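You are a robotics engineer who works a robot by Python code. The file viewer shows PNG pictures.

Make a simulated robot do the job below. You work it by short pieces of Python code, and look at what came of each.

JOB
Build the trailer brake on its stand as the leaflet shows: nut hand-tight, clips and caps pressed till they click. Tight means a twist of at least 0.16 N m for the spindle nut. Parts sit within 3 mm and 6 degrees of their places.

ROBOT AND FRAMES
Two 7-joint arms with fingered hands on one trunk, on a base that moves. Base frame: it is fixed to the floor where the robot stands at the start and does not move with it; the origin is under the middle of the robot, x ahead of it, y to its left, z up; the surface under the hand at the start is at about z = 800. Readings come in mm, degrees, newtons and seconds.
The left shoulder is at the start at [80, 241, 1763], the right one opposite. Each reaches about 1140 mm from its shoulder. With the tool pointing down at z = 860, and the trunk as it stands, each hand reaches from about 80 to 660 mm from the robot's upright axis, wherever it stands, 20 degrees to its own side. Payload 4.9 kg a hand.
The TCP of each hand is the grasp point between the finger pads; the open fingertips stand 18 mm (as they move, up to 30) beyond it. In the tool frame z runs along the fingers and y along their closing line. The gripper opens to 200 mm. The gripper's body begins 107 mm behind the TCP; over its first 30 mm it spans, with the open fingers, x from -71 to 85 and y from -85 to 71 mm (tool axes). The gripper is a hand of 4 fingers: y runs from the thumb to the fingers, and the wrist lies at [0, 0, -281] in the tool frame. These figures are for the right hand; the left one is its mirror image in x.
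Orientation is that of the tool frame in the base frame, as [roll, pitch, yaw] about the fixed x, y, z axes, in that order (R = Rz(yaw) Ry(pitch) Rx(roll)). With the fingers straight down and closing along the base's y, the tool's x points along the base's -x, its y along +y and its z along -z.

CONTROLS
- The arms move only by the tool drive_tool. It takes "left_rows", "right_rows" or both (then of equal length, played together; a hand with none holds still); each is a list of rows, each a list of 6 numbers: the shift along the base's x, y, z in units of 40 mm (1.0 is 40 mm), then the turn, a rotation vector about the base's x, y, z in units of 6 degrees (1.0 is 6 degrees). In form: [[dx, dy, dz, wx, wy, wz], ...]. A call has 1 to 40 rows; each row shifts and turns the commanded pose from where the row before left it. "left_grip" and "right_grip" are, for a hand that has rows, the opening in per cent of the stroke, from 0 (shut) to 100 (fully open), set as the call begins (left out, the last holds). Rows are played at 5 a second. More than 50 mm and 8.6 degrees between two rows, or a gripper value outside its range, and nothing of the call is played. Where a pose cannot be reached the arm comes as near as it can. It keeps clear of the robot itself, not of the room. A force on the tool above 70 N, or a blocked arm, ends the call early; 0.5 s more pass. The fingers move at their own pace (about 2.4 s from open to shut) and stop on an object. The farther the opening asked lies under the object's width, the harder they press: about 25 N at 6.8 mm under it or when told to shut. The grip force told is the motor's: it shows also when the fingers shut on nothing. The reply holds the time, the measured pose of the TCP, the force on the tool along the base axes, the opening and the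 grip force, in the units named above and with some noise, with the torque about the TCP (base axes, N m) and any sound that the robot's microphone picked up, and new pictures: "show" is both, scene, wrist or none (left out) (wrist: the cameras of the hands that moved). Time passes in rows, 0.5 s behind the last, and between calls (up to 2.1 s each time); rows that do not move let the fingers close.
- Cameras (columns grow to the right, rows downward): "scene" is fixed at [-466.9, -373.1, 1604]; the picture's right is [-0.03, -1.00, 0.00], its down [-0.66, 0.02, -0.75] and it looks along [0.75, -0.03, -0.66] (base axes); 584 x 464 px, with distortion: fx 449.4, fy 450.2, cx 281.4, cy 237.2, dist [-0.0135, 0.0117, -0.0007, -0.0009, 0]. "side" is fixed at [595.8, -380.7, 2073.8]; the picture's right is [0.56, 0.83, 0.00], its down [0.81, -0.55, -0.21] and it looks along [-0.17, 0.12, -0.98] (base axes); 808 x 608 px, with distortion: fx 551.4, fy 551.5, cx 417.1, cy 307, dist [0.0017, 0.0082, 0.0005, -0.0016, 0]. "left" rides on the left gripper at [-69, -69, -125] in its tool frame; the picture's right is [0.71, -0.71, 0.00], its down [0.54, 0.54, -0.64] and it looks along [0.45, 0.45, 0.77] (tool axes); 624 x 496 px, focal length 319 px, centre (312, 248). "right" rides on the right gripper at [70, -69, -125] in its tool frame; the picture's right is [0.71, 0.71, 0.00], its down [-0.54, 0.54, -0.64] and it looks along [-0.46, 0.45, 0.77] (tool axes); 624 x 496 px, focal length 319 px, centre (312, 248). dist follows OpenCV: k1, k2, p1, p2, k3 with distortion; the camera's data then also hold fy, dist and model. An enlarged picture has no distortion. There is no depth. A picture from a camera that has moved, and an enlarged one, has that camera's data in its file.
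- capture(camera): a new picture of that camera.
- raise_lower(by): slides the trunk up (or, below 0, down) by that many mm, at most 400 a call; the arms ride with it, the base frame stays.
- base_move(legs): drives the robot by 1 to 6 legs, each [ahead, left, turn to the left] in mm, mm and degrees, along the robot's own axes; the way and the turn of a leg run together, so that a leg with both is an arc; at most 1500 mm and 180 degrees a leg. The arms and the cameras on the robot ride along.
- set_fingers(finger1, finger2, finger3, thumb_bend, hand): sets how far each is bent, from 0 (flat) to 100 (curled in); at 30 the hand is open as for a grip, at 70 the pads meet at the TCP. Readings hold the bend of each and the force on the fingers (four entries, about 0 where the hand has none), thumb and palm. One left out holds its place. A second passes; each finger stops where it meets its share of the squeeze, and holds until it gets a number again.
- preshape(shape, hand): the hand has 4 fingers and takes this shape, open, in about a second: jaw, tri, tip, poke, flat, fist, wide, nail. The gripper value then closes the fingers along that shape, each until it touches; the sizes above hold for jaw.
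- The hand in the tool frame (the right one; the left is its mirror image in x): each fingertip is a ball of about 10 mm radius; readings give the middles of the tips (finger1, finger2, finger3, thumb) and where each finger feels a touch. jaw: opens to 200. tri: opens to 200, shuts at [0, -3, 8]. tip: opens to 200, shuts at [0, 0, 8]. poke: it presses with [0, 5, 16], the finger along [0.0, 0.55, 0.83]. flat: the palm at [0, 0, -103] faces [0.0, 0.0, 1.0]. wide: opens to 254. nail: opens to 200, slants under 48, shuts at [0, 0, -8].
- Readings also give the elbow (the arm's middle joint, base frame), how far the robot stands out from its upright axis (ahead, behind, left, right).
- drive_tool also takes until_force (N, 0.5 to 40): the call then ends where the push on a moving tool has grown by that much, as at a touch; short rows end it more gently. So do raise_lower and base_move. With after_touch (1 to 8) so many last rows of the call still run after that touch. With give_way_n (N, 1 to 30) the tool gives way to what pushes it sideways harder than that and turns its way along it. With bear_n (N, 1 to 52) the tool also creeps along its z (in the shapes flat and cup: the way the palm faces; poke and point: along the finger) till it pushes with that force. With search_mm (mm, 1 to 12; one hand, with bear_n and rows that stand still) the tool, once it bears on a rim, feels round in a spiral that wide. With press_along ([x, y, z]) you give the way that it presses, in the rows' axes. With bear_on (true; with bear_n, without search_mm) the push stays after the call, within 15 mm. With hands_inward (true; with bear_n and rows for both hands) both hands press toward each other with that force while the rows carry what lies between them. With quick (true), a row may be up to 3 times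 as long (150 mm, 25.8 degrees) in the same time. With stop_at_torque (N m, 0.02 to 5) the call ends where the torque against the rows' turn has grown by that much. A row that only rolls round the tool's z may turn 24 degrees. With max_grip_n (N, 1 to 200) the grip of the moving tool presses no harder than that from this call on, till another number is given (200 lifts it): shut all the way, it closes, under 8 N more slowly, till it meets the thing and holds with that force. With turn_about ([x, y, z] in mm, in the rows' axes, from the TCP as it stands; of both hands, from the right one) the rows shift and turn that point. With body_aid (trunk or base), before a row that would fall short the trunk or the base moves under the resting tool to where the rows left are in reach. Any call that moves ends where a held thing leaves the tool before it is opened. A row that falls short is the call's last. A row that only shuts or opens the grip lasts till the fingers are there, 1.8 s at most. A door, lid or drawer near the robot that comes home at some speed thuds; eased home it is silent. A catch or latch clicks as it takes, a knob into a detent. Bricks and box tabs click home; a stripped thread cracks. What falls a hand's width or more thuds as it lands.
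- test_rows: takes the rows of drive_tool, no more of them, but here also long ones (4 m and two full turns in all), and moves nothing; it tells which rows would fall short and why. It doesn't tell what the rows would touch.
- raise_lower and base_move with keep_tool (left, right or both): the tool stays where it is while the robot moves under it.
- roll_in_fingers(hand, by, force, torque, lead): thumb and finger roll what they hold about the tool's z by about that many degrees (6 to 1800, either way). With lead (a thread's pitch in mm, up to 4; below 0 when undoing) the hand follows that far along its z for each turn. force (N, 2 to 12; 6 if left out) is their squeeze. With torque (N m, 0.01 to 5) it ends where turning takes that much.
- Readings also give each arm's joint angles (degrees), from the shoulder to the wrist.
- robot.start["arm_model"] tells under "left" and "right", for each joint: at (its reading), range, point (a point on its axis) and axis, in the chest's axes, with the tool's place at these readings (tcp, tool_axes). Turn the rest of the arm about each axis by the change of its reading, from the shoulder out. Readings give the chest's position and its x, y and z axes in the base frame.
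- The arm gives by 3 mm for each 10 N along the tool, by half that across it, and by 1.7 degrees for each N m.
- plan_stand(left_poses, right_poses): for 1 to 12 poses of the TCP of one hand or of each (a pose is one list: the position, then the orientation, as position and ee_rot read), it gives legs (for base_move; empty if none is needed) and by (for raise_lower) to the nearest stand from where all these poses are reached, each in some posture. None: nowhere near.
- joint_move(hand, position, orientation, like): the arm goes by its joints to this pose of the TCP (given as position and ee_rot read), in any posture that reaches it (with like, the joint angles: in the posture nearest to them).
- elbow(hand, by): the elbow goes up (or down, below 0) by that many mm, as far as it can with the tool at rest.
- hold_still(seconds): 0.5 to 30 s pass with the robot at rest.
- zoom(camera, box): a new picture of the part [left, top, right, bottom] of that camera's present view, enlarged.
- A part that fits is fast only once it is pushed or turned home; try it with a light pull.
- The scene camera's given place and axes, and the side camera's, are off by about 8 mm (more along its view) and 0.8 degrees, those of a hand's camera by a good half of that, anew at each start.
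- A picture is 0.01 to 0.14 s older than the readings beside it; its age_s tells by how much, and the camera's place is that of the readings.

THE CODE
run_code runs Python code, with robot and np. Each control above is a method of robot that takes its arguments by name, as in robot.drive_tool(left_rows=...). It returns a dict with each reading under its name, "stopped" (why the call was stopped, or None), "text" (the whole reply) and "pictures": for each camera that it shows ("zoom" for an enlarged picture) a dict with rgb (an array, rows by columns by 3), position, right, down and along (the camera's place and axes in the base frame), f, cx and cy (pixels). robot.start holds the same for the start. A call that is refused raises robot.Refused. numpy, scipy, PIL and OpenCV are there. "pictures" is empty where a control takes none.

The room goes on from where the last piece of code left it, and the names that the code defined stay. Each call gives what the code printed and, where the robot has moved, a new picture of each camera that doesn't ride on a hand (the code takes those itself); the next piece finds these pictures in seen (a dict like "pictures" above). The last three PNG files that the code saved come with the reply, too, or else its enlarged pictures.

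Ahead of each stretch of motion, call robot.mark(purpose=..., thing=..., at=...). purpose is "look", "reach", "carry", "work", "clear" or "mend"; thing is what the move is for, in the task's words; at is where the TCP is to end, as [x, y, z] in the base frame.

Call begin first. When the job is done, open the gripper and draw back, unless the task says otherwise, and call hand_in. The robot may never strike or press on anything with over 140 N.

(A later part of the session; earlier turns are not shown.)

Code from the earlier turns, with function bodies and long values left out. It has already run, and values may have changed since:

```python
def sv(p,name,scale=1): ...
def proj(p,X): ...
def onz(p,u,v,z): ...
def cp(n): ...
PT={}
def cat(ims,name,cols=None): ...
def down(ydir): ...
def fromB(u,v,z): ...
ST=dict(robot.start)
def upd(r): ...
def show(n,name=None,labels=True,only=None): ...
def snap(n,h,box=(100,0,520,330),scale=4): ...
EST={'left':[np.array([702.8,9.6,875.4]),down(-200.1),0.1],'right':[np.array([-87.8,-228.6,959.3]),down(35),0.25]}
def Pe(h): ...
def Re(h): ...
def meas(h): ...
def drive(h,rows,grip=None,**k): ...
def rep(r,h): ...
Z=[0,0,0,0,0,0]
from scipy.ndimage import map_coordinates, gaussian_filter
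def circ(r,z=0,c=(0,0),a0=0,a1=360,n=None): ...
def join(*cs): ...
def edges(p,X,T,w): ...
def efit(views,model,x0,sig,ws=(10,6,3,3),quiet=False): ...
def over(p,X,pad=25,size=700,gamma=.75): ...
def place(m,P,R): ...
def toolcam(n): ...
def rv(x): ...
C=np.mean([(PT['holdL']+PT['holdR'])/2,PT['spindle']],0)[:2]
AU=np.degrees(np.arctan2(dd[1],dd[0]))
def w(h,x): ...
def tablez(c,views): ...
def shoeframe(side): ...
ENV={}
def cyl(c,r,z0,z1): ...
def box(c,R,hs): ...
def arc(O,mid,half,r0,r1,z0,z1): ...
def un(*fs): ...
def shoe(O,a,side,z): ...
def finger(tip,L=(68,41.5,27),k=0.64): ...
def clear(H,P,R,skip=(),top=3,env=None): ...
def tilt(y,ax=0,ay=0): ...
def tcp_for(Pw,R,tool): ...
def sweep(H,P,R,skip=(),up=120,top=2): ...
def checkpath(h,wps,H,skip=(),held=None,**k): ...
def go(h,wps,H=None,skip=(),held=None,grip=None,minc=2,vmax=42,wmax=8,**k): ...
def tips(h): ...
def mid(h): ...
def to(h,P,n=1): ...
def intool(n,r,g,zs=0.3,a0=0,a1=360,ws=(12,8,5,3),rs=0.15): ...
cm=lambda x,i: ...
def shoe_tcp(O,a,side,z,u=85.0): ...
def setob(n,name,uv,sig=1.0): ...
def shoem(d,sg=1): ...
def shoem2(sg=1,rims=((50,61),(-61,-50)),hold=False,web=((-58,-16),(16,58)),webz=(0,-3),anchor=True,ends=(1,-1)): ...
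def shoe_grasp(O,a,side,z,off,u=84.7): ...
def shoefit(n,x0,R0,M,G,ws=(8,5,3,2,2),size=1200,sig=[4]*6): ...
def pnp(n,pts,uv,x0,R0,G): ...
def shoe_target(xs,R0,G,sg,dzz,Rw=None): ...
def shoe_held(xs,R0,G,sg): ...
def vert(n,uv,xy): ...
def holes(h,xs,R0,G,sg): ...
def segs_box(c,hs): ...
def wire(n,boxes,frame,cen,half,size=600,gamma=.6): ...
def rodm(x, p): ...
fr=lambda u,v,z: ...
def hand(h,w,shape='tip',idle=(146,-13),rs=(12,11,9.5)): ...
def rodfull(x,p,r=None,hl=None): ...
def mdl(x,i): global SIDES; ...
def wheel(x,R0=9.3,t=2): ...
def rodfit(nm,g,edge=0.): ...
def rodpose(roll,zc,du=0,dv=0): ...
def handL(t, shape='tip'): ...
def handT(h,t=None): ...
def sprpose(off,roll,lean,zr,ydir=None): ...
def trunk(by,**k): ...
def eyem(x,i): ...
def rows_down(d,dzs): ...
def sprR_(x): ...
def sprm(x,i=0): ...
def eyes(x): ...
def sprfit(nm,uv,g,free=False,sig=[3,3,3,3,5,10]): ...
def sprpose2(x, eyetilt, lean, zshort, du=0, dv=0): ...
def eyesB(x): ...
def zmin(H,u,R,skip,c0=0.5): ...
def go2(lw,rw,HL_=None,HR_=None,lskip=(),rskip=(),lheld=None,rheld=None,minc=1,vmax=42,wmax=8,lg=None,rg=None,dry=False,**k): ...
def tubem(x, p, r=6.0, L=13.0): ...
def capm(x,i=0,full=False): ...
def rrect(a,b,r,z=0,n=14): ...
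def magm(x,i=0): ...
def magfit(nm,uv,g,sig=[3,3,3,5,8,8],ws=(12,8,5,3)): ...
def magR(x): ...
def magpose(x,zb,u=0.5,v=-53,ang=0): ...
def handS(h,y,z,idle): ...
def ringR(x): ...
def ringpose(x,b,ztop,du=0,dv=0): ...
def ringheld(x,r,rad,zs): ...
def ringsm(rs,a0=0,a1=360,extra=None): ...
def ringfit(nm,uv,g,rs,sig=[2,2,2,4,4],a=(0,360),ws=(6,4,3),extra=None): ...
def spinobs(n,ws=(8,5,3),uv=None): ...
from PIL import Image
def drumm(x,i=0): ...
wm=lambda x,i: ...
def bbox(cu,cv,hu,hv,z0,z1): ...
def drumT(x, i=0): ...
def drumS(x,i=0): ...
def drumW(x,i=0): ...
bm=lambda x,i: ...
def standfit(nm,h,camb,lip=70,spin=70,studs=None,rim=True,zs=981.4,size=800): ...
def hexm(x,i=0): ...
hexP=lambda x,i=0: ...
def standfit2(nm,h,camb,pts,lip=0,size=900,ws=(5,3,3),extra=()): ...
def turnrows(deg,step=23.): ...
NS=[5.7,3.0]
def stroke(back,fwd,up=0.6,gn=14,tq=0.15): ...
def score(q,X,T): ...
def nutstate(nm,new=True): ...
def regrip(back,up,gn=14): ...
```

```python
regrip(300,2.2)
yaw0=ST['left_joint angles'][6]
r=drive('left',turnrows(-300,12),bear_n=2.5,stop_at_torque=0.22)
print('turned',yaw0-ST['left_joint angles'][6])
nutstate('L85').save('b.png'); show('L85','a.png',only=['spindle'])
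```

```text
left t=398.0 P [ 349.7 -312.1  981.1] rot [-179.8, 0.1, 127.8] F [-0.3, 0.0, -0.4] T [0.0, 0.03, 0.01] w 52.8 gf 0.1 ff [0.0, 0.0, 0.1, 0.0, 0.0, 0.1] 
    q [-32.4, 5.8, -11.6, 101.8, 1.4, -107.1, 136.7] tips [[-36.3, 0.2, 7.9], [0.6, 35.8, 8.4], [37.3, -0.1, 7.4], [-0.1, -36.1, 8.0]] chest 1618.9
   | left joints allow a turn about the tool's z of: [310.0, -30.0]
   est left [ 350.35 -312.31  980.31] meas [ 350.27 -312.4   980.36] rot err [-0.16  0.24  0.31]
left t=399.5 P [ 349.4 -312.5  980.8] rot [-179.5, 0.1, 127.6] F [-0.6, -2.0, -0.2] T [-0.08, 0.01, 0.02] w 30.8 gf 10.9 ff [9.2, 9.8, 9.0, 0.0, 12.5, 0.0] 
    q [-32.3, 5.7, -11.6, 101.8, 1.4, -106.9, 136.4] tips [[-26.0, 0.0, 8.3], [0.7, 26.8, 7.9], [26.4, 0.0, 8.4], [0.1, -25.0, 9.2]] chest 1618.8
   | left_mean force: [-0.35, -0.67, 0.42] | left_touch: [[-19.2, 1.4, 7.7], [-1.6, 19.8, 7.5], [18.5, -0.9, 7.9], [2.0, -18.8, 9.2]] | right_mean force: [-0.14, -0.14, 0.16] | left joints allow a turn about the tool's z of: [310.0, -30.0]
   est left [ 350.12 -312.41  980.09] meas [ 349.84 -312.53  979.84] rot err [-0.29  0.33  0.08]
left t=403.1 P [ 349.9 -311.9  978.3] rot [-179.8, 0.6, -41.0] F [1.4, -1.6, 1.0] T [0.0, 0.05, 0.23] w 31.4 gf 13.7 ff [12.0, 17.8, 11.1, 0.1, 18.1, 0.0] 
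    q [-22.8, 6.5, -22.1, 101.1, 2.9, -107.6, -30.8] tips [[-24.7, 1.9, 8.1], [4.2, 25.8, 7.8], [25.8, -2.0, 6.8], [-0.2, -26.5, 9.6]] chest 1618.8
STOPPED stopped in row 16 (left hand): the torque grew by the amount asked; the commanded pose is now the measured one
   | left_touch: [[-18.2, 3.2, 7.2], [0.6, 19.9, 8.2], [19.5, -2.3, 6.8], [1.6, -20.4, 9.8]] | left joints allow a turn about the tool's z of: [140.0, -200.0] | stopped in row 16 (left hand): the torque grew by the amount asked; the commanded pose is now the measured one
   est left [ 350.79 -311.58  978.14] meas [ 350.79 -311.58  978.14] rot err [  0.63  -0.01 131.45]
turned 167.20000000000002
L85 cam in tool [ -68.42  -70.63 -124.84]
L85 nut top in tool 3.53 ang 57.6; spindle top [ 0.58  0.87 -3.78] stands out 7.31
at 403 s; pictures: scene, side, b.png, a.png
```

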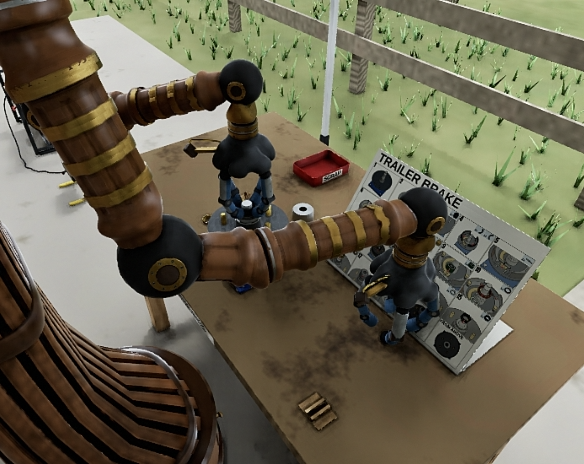

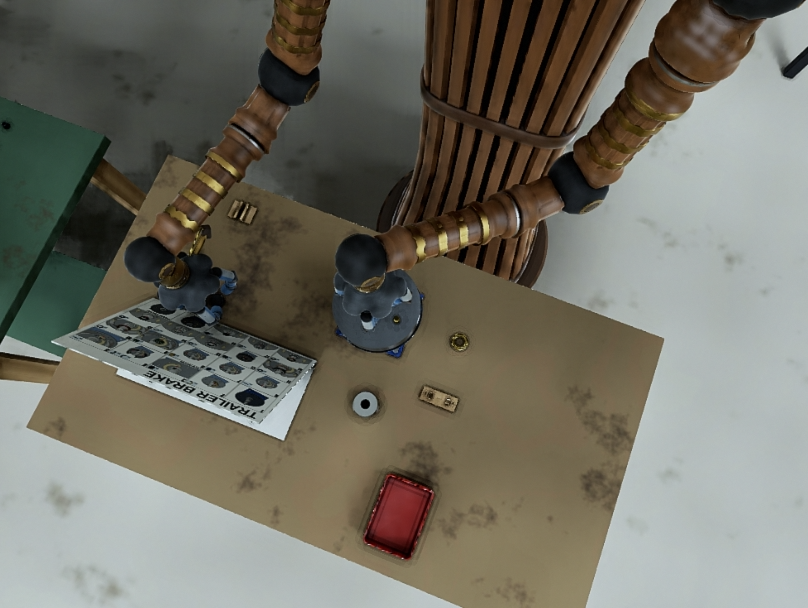

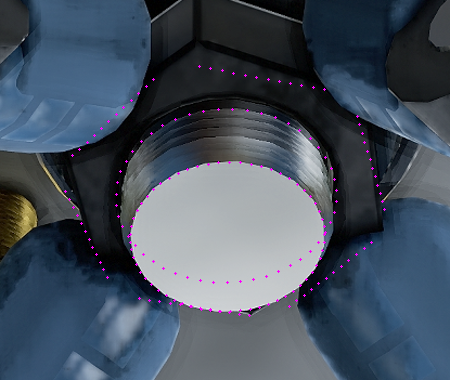

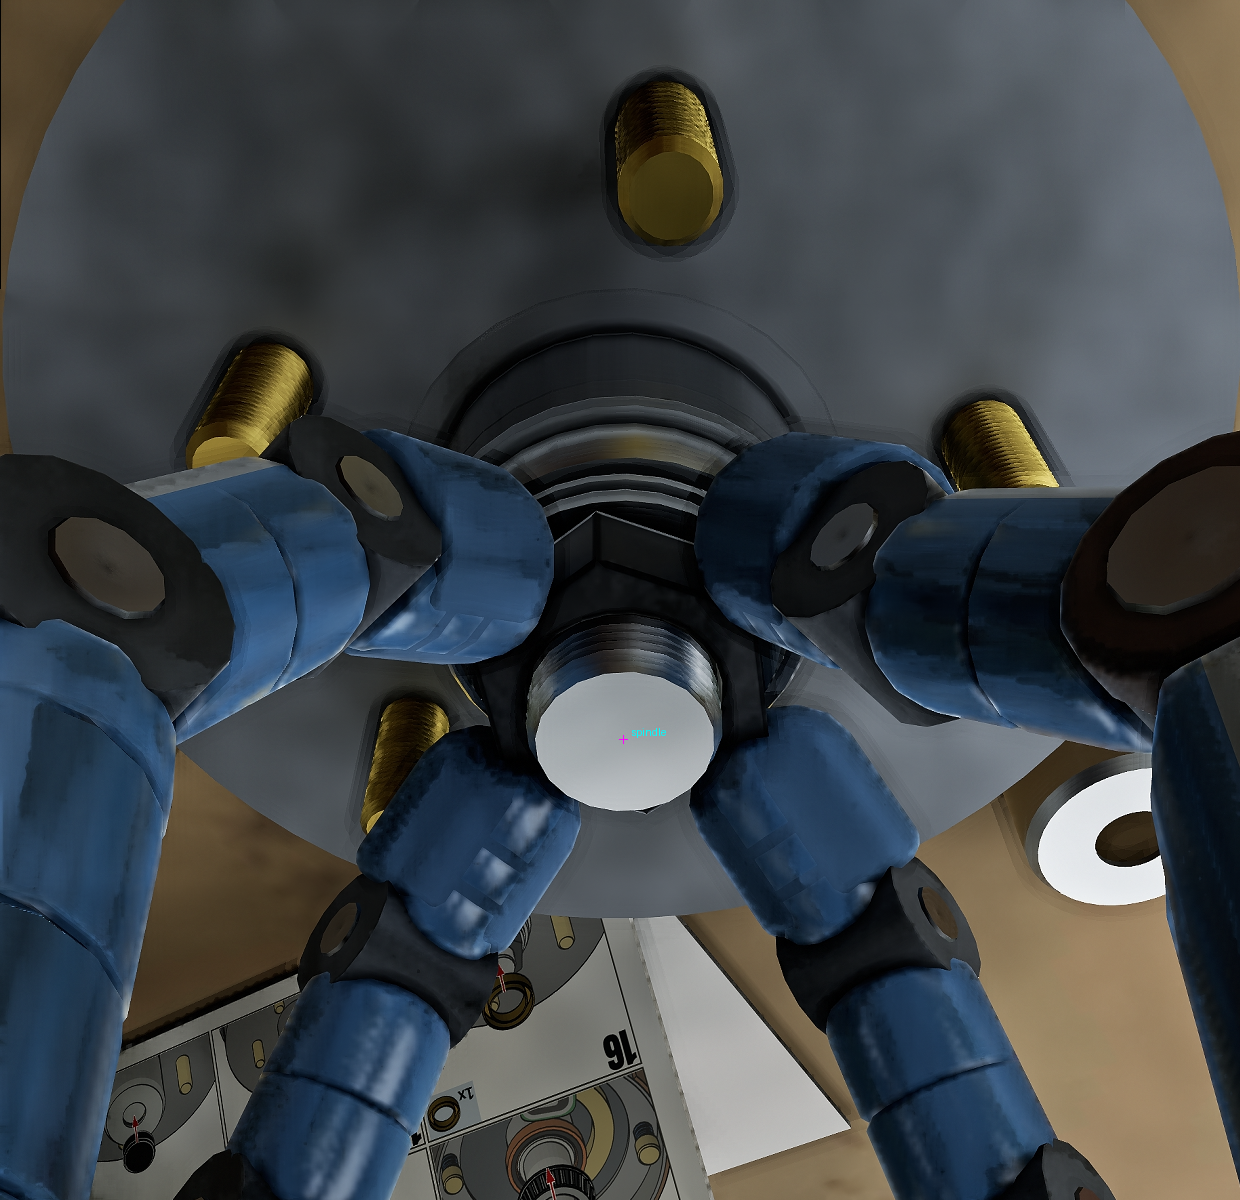

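```python
yaw0=ST['left_ee_rot'][2]
r=drive('left',turnrows(-15,2.5),stop_at_torque=0.08)
print('turned',yaw0-ST['left_ee_rot'][2]); print([l for l in r['text'].split('\n') if 'hear' in l or 'torque' in l])
snap('L86','left',(160,60,470,360),4)
cat([cp('L85')['rgb'][420:860,420:840],cp('L86')['rgb'][420:860,420:840]],'a.png')
```

```text
left t=404.0 P [ 350.2 -312.   978.5] rot [-179.7, 0.8, -42.1] F [0.6, -0.3, 1.4] T [-0.01, -0.01, 0.48] w 31.4 gf 13.7 ff [12.8, 18.7, 10.1, 0.0, 18.0, 0.1] 
    q [-22.6, 6.6, -22.2, 101.0, 3.0, -107.7, -32.0] tips [[-25.2, 1.6, 8.4], [2.8, 27.2, 7.7], [25.2, -0.8, 6.6], [-0.2, -26.5, 9.6]] chest 1618.8
STOPPED stopped in row 3 (left hand): the torque grew by the amount asked; the commanded pose is now the measured one
   | left_touch: [[-18.2, 1.8, 8.2], [-0.3, 21.1, 7.8], [17.9, -1.6, 6.9], [2.5, -19.8, 9.1]] | left joints allow a turn about the tool's z of: [140.0, -200.0] | stopped in row 3 (left hand): the torque grew by the amount asked; the commanded pose is now the measured one
   est left [ 350.52 -311.66  977.95] meas [ 350.52 -311.66  977.95] rot err [ 0.2   0.09 13.88]
turned 1.1000000000000014
['left_ft_torque: [-0.01, -0.01, 0.48]', 'right_ft_torque: [-0.02, 0.01, 0.0]', 'stopped in row 3 (left hand): the torque grew by the amount asked; the commanded pose is now the measured one']
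L86 cam in tool [ -69.24  -70.13 -123.98]
at 404 s; pictures: scene, side, a.png
```

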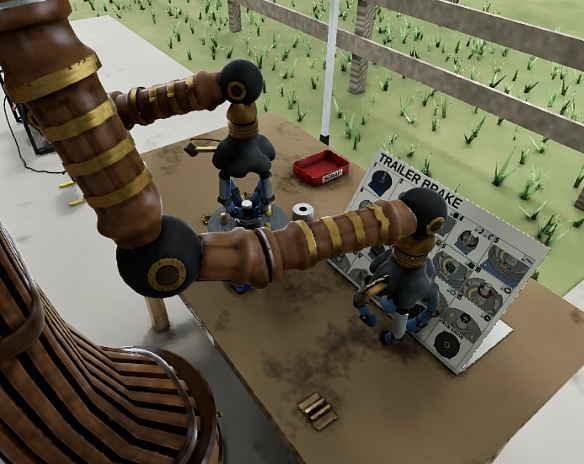

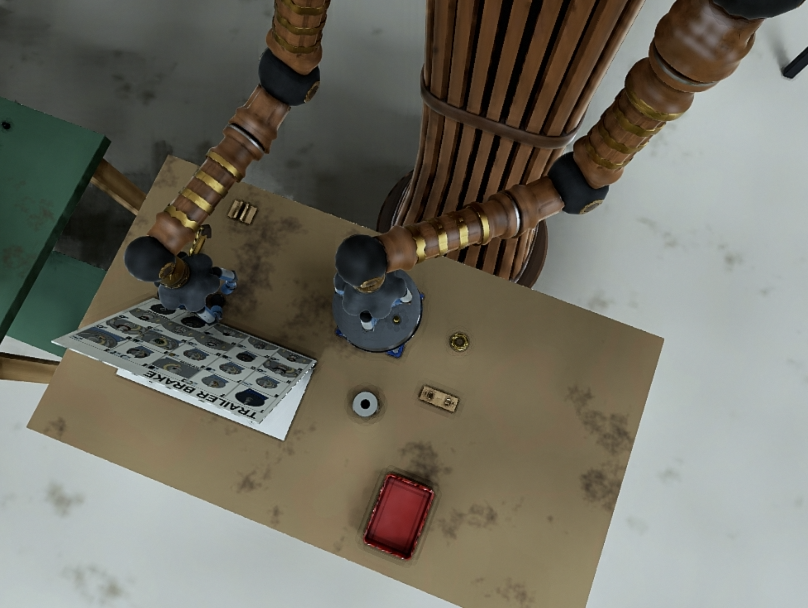

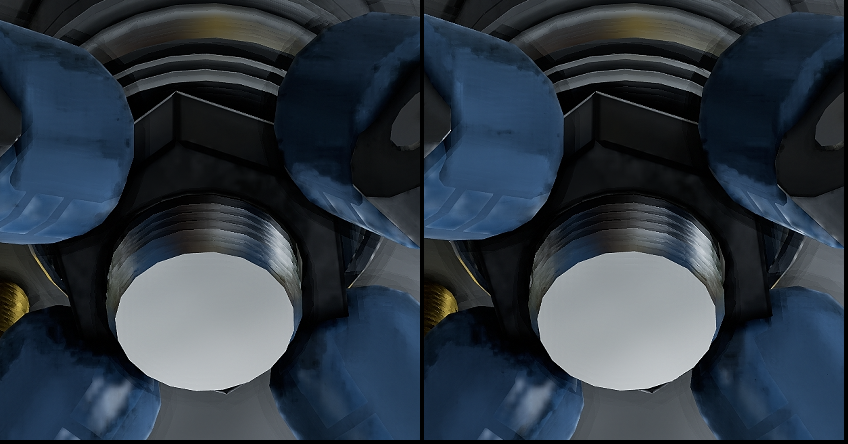

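```python
def big(a,s): return Image.fromarray((255*(a/255)**.7).astype(np.uint8)).rotate(180).resize((int(a.shape[1]*s),int(a.shape[0]*s)),Image.LANCZOS)
cat([big(cp('R61')['rgb'][800:1160,320:760],2.2),big(cp('R63')['rgb'][920:1200,320:760],2.2)],'a.png')
cat([big(cp('L72')['rgb'][670:880,110:310],3),big(cp('L70')['rgb'][700:920,380:560],3),big(cp('SC17')['rgb'][70:170,20:140][::-1,::-1],6)],'b.png')
pr=PT['retainer']; ENV['nut']=cyl(C,20.8,958,971.6)
for b in range(-30,181,15):
    print(b,clear(hand('left',46,'nail'),np.array([*pr[:2],802.]),down(AU+b),skip=('table','retainer')))
```

```text
-30 [(24.3, 'holder', '+x'), (25.2, 'plate', 'f2'), (31.7, 'drum', 'f2')]
-15 [(-4.7, 'holder', '+x'), (12.7, 'plate', 'f2'), (19.5, 'drum', 'f2')]
0 [(0.7, 'holder', '+x'), (7.5, 'plate', 'f2'), (14.7, 'drum', 'f2')]
15 [(-6.9, 'holder', '+x'), (11.0, 'plate', 'f2'), (17.9, 'drum', 'f2')]
30 [(22.0, 'holder', '+x'), (22.1, 'plate', 'f2'), (28.6, 'drum', 'f2')]
45 [(23.2, 'base', '-x'), (32.2, 'drum', 'palm'), (34.0, 'plate', '-x')]
60 [(-3.9, 'base', '-x'), (4.4, 'plate', '-x'), (11.4, 'drum', '-x')]
75 [(-12.0, 'plate', '-x'), (-9.8, 'drum', '-x'), (-3.9, 'base', '-x')]
90 [(-13.4, 'drum', '-x'), (-12.0, 'plate', '-x'), (-3.9, 'base', '-x')]
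105 [(-13.1, 'drum', '-x'), (-12.0, 'plate', '-x'), (-3.9, 'base', '-x')]
120 [(-3.9, 'base', '-x'), (-1.1, 'plate', '-x'), (-0.3, 'drum', 'cam')]
135 [(-1.0, 'drum', 'cam'), (14.5, 'base', '-x'), (27.8, 'plate', '-x')]
150 [(-0.9, 'drum', 'cam'), (24.3, 'holder', '-x'), (25.2, 'plate', 'th')]
165 [(-4.7, 'holder', '-x'), (8.7, 'drum', 'cam'), (12.7, 'plate', 'th')]
180 [(0.7, 'holder', '-x'), (7.5, 'plate', 'th'), (14.7, 'drum', 'th')]
at 404 s; pictures: a.png, b.png
```

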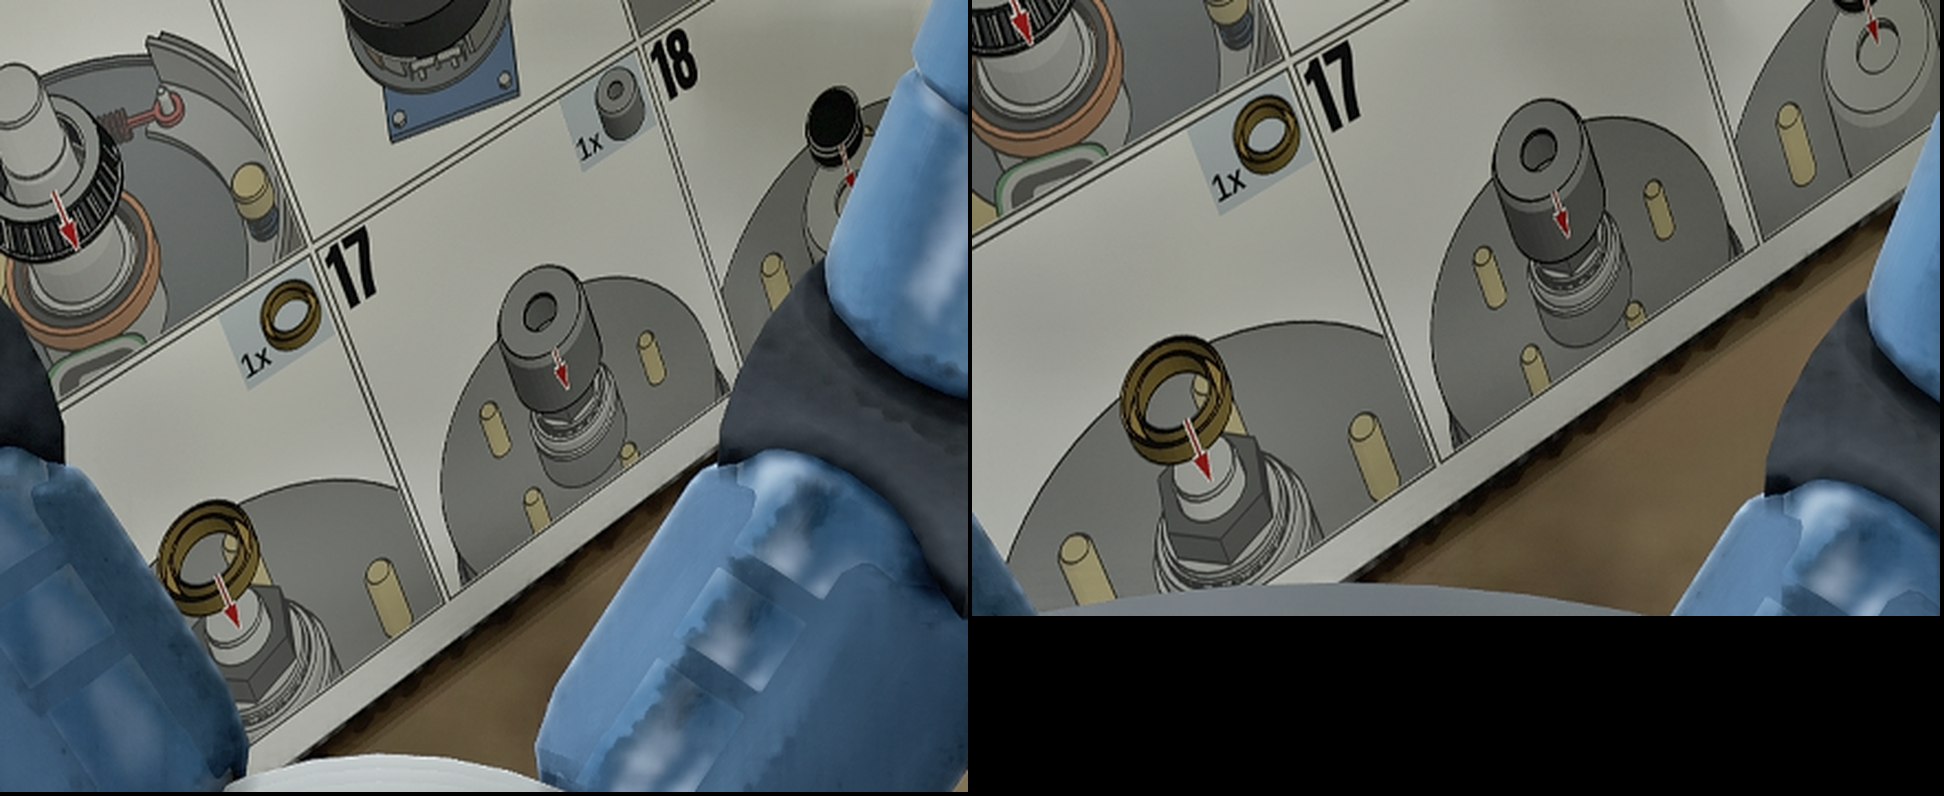

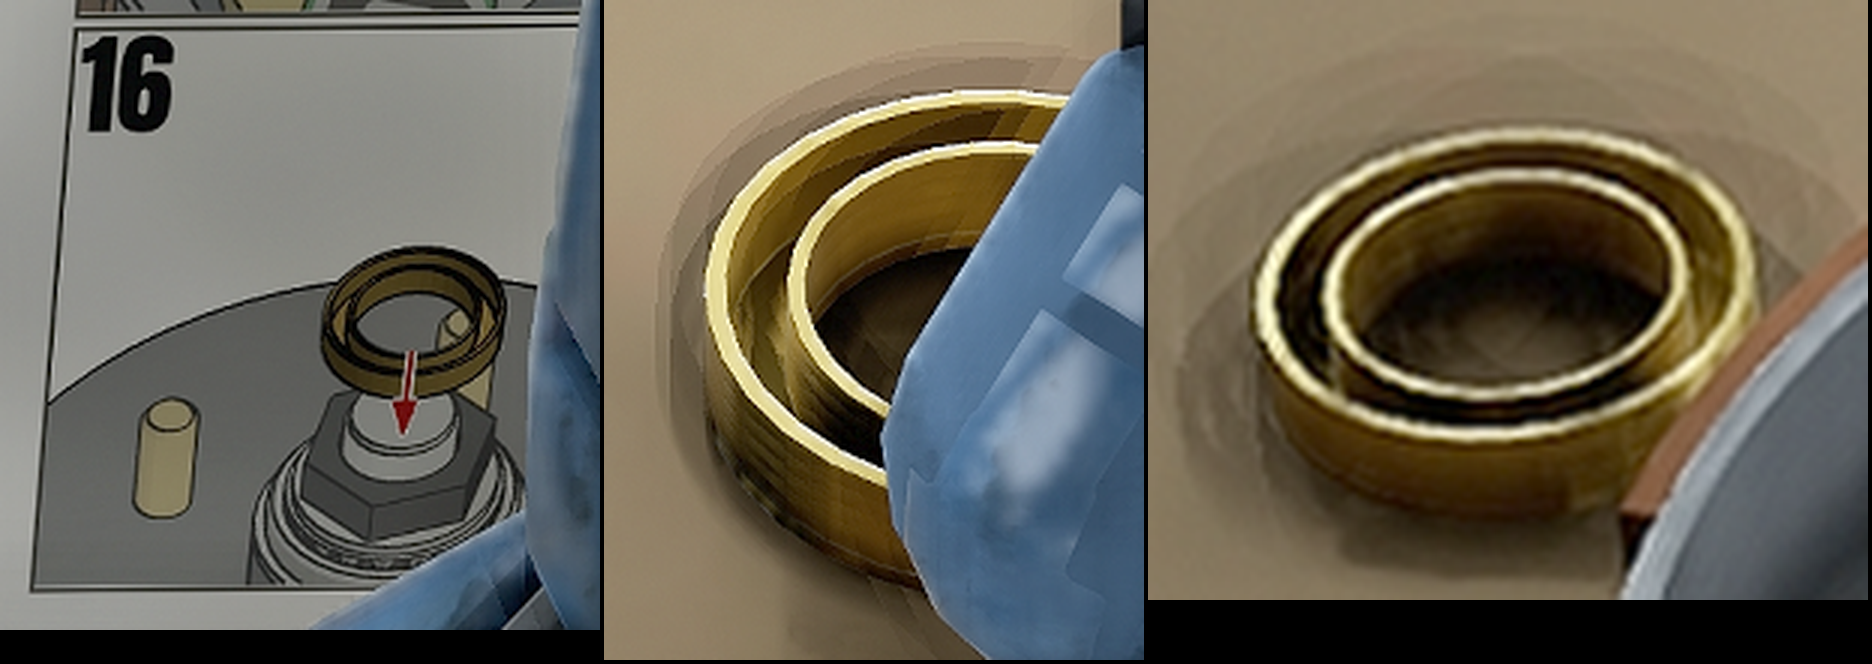

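```python
EST['left'][1]=meas('left')[1]
RR=down(AU+37)
lw=[(np.array([*Pe('left')[:2],1030.]),None),(fromB(-175,-5,1005),RR),(np.array([*pr[:2],930.]),None),(np.array([*pr[:2],835.]),None)]
c=[checkpath('left',lw[:k],hand('left',ww,'nail'),skip=('nut',) if ww>100 else ('nut','washer')) for ww,k in ((200,2),(130,3))]
robot.mark(purpose='clear',thing='spindle nut',at=[*np.round(C[:2],1).tolist(),1020.0])
r=upd(robot.preshape(shape='nail',hand='left')); rep(r,'left')
P_,R_=meas('left'); EST['left']=[P_,R_,0.3]
snap('L87','left',(200,140,430,340),5)
robot.mark(purpose='reach',thing='retainer',at=[*np.round(pr[:2],1).tolist(),835.0])
checkpath('left',lw,hand('left',46,'nail'))
sv(cp('L87'),'a.png')
```

```text
path 8 rows [(32.8, 'spindle', 'f2', 4), (42.4, 'drum', 'f2', 0), (44.5, 'washer', 'f2', 4), (46.7, 'obear', 'f2', 4)]
path 10 rows [(15.4, 'drum', 'f2', 0), (20.9, 'spindle', 'f2n', 4), (39.1, 'washer', 'f2n', 4), (41.7, 'obear', 'f2n', 4)]
left t=404.9 P [ 350.9 -311.1  978.7] rot [-179.7, 0.7, -42.9] F [0.4, -0.6, -0.2] T [-0.02, 0.0, -0.02] w 190.4 gf 0.0 ff [0.0, 0.0, 0.1, 0.1, 0.1, 0.0] 
    q [-22.6, 6.5, -22.2, 101.1, 3.0, -107.7, -32.8] tips [[-140.4, -0.1, -8.6], [0.2, 104.7, 9.9], [136.0, 0.2, -4.8], [0.0, -104.1, 10.6]] chest 1618.9
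L87 cam in tool [ -70.39  -69.9  -124.49]
path 12 rows [(8.7, 'nut', 'f2n', 0), (11.6, 'spindle', 'f2', 0), (19.8, 'washer', 'f2n', 0), (22.5, 'obear', 'f2n', 0)]
at 405 s; pictures: scene, side, a.png
```

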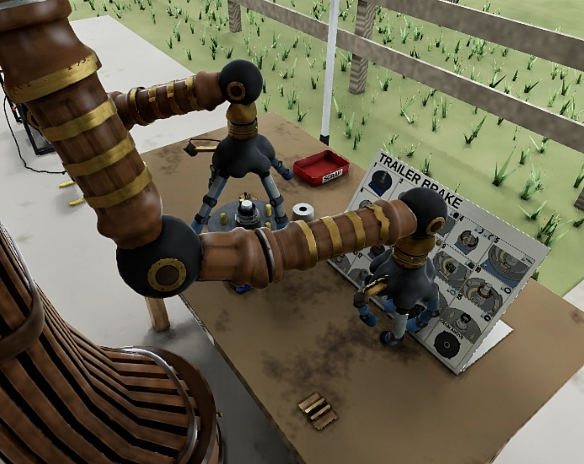

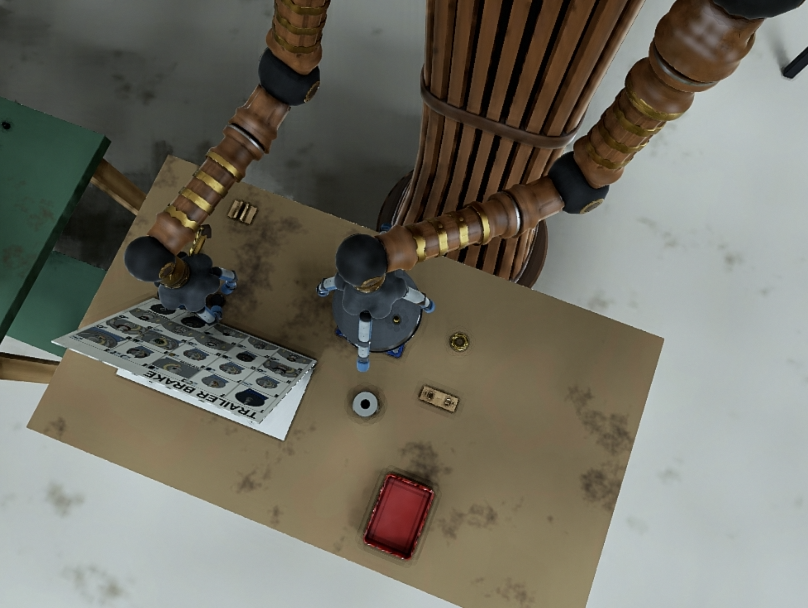

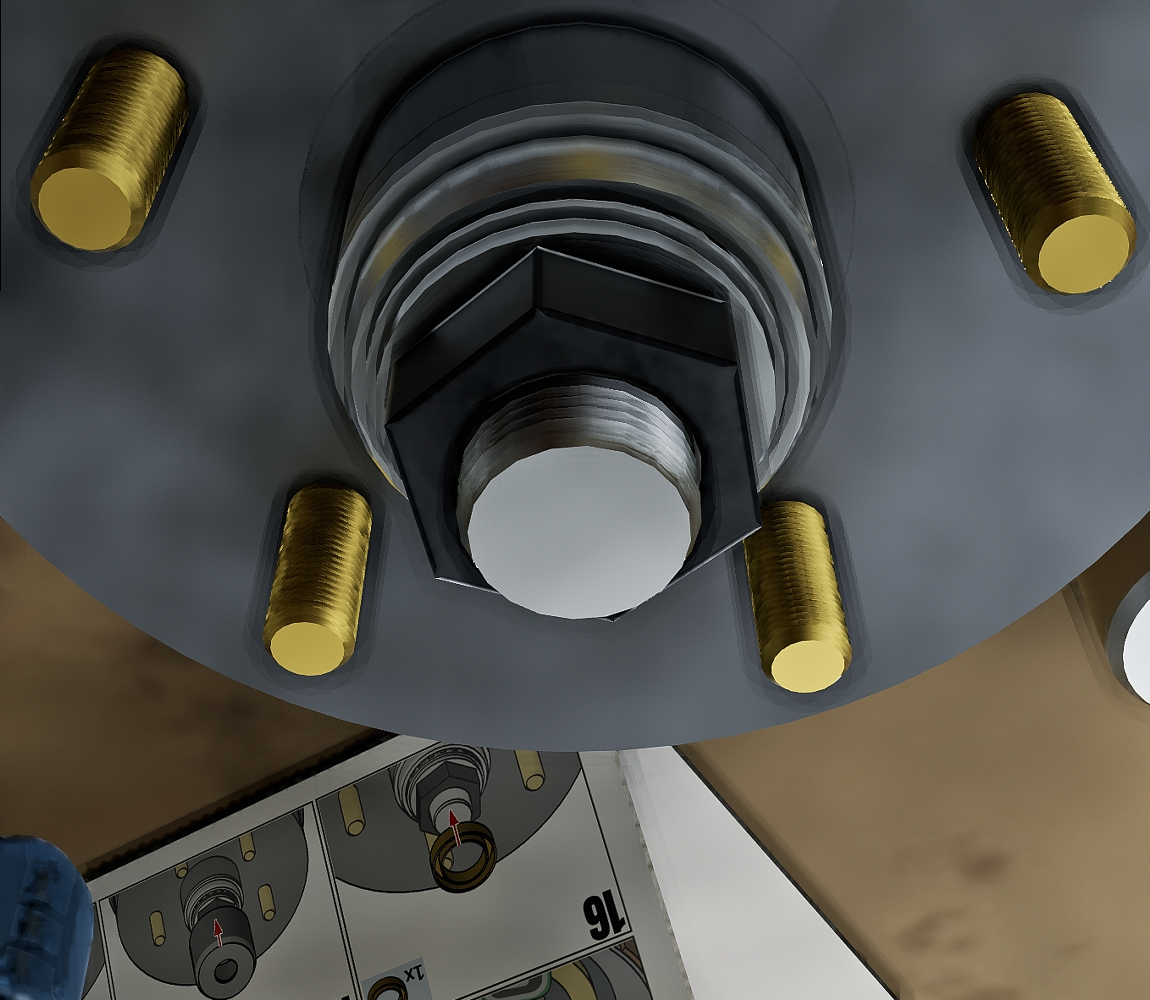

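```python
lw[0]=(np.array([*Pe('left')[:2],1022.]),None)
checkpath('left',lw[:3],hand('left',130,'nail'))
r=go('left',lw,hand('left',46,'nail'),grip=23,minc=5)
snap('L88','left',(190,90,440,340),4); q=toolcam('L88')
zt=Pe('left')[2]-807.8; g=onz(q,*proj(cp('L88'),pr),zt)
xt=efit([q],ringsm([]),[*g,0,0,18,16.6,13.6,12.5],[2,2,.5,.2,.2,1,1,1,1],ws=(8,4,2,2)); print(Pe('left')+Re('left')@xt[:3])
cat([over(q,ringsm([])(xt)[0],size=700),show('L88',only=['retainer']).resize((700,700))],'a.png')
```

```text
path 10 rows [(15.4, 'drum', 'f2', 0), (16.5, 'spindle', 'f2n', 4), (22.7, 'nut', 'f2n', 4), (34.9, 'washer', 'f2n', 4)]
path 12 rows [(8.6, 'nut', 'f2n', 0), (11.5, 'spindle', 'f2', 0), (19.7, 'washer', 'f2n', 0), (22.4, 'obear', 'f2n', 0)]
left t=408.0 P [ 510.4 -194.   836.1] rot [179.9, 0.0, -17.9] F [0.2, -0.5, -0.5] T [0.0, 0.02, -0.02] w 49.2 gf 7.1 ff [0.0, 0.0, 0.0, 0.0, 0.0, 0.1] 
    q [-10.3, -9.1, -9.2, 97.2, -1.4, -88.2, -33.9] tips [[-141.9, -0.1, -8.7], [-0.5, 32.5, -7.9], [145.4, 0.5, -12.8], [0.3, -36.4, -5.5]] chest 1617.9
   | left joints allow a turn about the tool's z of: [140.0, -210.0]
   est left [ 510.8  -193.49  835.53] meas [ 510.77 -193.24  835.71] rot err [-0.04 -0.02  0.24]
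L88 cam in tool [ -69.23  -70.64 -124.32]
fit [ 1.    1.44 27.7   2.32  0.   18.78 17.55 13.64 13.64] med res 0.18
[ 511.3  -195.17  807.82]
at 408 s; pictures: scene, side, a.png
```

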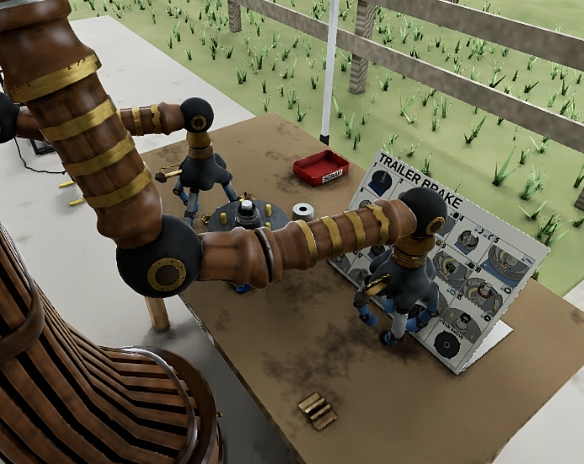

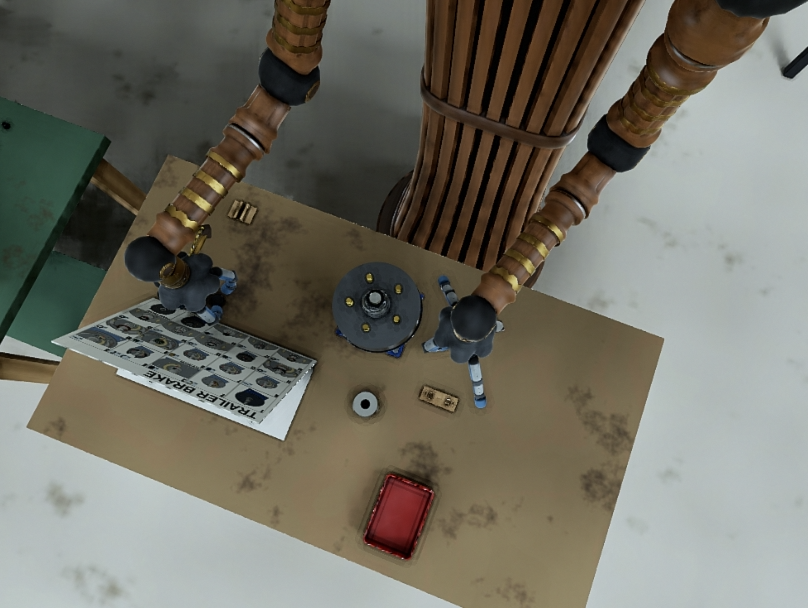

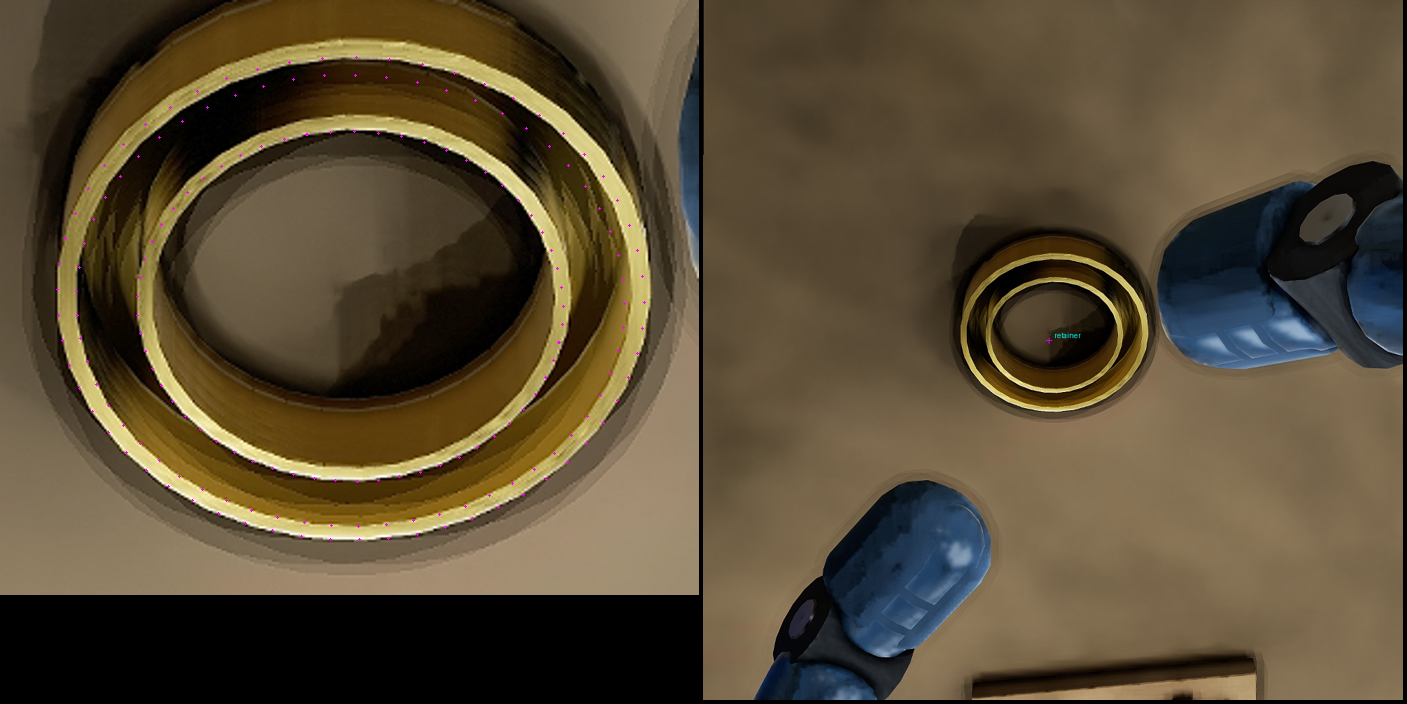

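```python
from scipy.optimize import minimize
def ridgefit(nm,g,rs=None,free=(0,1),a=(0,360),pri=None):
    q=toolcam(nm); rgb=q['rgb'].astype(np.float32); b=rgb[...,0]+rgb[...,1]; g=np.array(g,float)
    def mod(x): return place(join(circ(x[5],0,n=90,a0=a[0],a1=a[1]),circ(x[6],0,n=70,a0=a[0],a1=a[1])),x[:3],rv([x[3],x[4],0]))[0]
    x=g.copy(); free=list(free)
    for s in (5,3,1.5):
        im=gaussian_filter(b,s)-gaussian_filter(b,s*3)
        def f(y):
            x[free]=y; uv=proj(q,mod(x)); return -np.mean(map_coordinates(im,[uv[:,1],uv[:,0]],order=1,mode='nearest'))/np.abs(im).max()*100+(0 if pri is None else np.sum(((x-g)/pri)**2)*.3)
        x[free]=minimize(f,x[free],method='Powell').x
    print('ridge',x); return x,over(q,mod(x),size=600,pad=40)
g=onz(q,1055*1000/700-703*1000/700,333*1000/700,zt)
xt,I=ridgefit('L88',[*g,0,0,18.6,13.4],free=(0,1,5,6)); I.save('a.png'); print(Pe('left')+Re('left')@xt[:3],tips('left'))
```

```text
ridge [ 0.89  0.87 27.73  0.    0.   18.36 13.36]
[ 511.37 -194.6   807.8 ] [[-141.9   -0.1   -8.7]
 [  -0.5   32.5   -7.9]
 [ 145.4    0.5  -12.8]
 [   0.3  -36.4   -5.5]]
at 408 s; pictures: a.png
```

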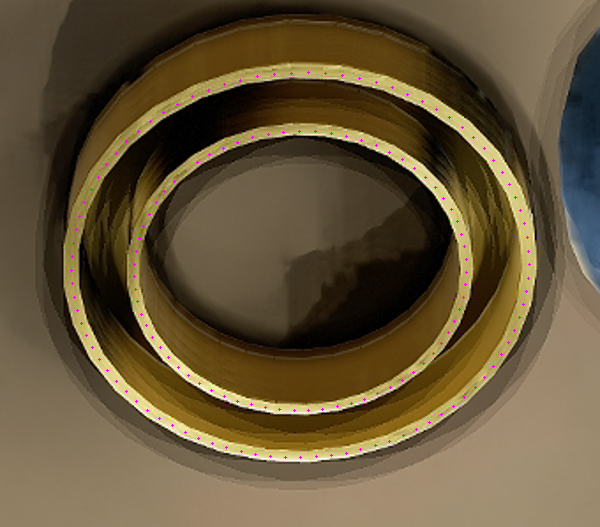

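```python
off=Re('left')@np.array([xt[0],xt[1],0])
robot.mark(purpose='reach',thing='retainer',at=np.round([*(Pe('left')+off)[:2],802],1).tolist())
r=drive('left',rows_down(off,[9,9,6,4,3,2,2,2]),until_force=2.5)
snap('L89','left',(190,120,440,370),4)
xt2,I=ridgefit('L89',[0,0,-6,0,0,18.36,13.36],free=(0,1,2))
sv(cp('L89'),'a.png',.8)
```

```text
left t=410.6 P [ 513.2 -196.2  801.7] rot [179.9, 0.0, -17.9] F [-0.1, -0.5, 1.8] T [-0.03, -0.03, 0.0] w 47.8 gf 0.0 ff [0.1, 0.1, 0.1, 0.0, 0.9, 0.1] 
    q [-10.3, -8.0, -9.1, 91.5, -1.3, -83.5, -33.9] tips [[-145.8, -0.1, -13.3], [-0.5, 32.5, -7.9], [146.7, -0.1, -13.9], [0.9, -32.9, -8.4]] chest 1617.9
STOPPED stopped in row 8 (left hand): the force on the tool changed by as much as was asked; the commanded pose now lies on the row's line, as far along as the tool got
   | left_touch: [-, -, -, [0.6, -30.8, 0.6]] | left joints allow a turn about the tool's z of: [140.0, -210.0] | stopped in row 8 (left hand): the force on the tool changed by as much as was asked; the commanded pose now lies on the row's line, as far along as the tool got
   est left [ 512.79 -196.14  801.72] meas [ 512.79 -196.14  801.72] rot err [-0.05 -0.01  0.2 ]
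L89 cam in tool [ -70.16  -68.97 -125.12]
ridge [-1.   -0.26 -5.88  0.    0.   18.36 13.36]
at 411 s; pictures: scene, side, a.png
```

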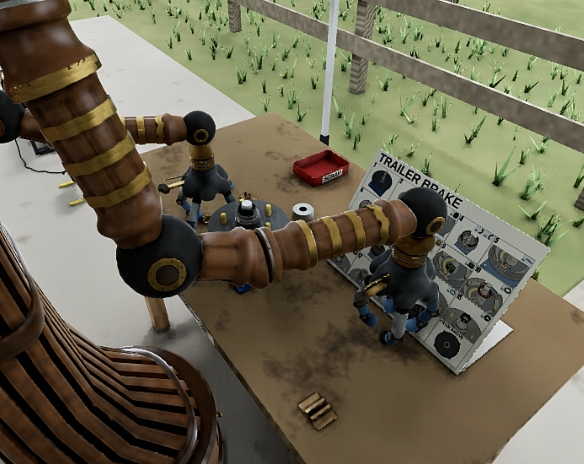

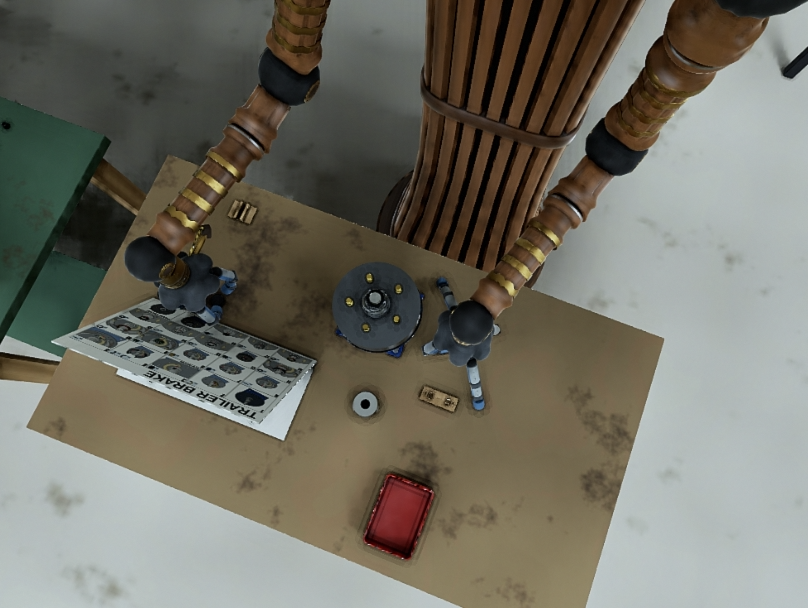

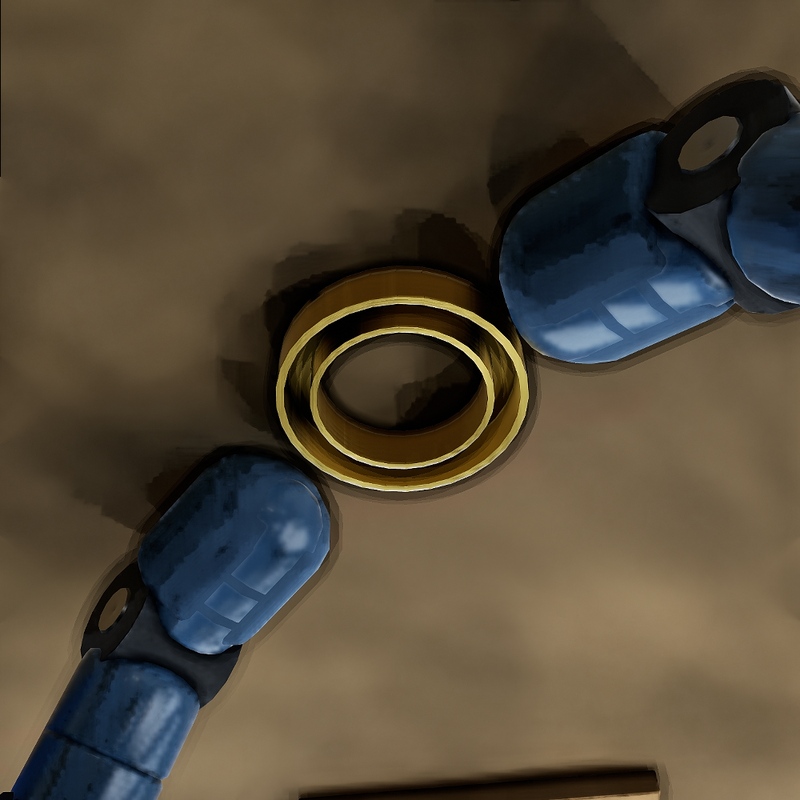

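```python
off=Re('left')@np.array([-0.8,0,0])
r=drive('left',[[off[0]/40,off[1]/40,0,0,0,0]]+[Z]*3,grip=0,max_grip_n=6,bear_n=3)
robot.mark(purpose='carry',thing='retainer',at=[*np.round(C[:2],1).tolist(),980.0])
r=drive('left',rows_down(np.zeros(3),[-4,-6,-8,-8]))
snap('L90','left',(190,120,440,370),4)
xt3,I=ridgefit('L90',[0,0,-5,0,0,18.36,13.36],free=(0,1,2,3,4),pri=np.array([2,2,3,6,6,1,1]))
cat([Image.fromarray(cp('L90')['rgb']).resize((700,700)),I],'a.png')
```

```text
left t=412.7 P [ 511.9 -195.3  804.1] rot [179.8, -0.1, -17.9] F [0.8, -1.1, 7.5] T [0.03, 0.12, -0.02] w 34.9 gf 6.5 ff [4.0, 3.4, 3.4, 0.0, 3.5, 0.0] 
    q [-10.3, -8.2, -9.2, 92.0, -1.3, -83.7, -33.8] tips [[-136.1, 0.4, -4.6], [0.5, 26.2, -8.7], [134.5, -0.3, -3.6], [0.5, -26.4, -8.3]] chest 1617.9
   | left_mean force: [0.15, 0.14, 6.11] | left_touch: [[-136.1, 0.5, 3.0], [-2.4, 17.7, -7.4], [134.0, 0.1, 4.3], [-1.2, -20.5, -6.2]] | right_mean force: [0.34, -0.27, -0.19] | left joints allow a turn about the tool's z of: [140.0, -210.0]
   est left [ 511.4  -195.51  804.27] meas [ 511.4  -195.51  804.27] rot err [-0.19 -0.02  0.21]
left t=414.0 P [ 510.9 -195.6  827.9] rot [179.9, 0.0, -17.9] F [-0.3, -0.2, -0.3] T [-0.01, 0.0, 0.0] w 34.9 gf 3.5 ff [0.1, 2.1, 0.0, 0.1, 2.2, 0.1] 
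    q [-10.4, -8.7, -9.1, 95.8, -1.4, -87.0, -33.9] tips [[-127.9, 0.5, -0.1], [-0.3, 24.9, -7.9], [127.2, 0.9, 0.1], [0.5, -26.4, -8.3]] chest 1617.8
   | left_touch: [-, [-1.7, 19.3, -5.9], -, [-0.7, -18.9, -6.1]] | left joints allow a turn about the tool's z of: [140.0, -210.0]
   est left [ 510.94 -195.36  827.58] meas [ 510.94 -195.36  827.58] rot err [-0.09 -0.    0.19]
L90 cam in tool [ -69.39  -69.85 -124.32]
ridge [-0.35  1.04 -4.94 -0.79 -0.35 18.36 13.36]
at 414 s; pictures: scene, side, a.png
```

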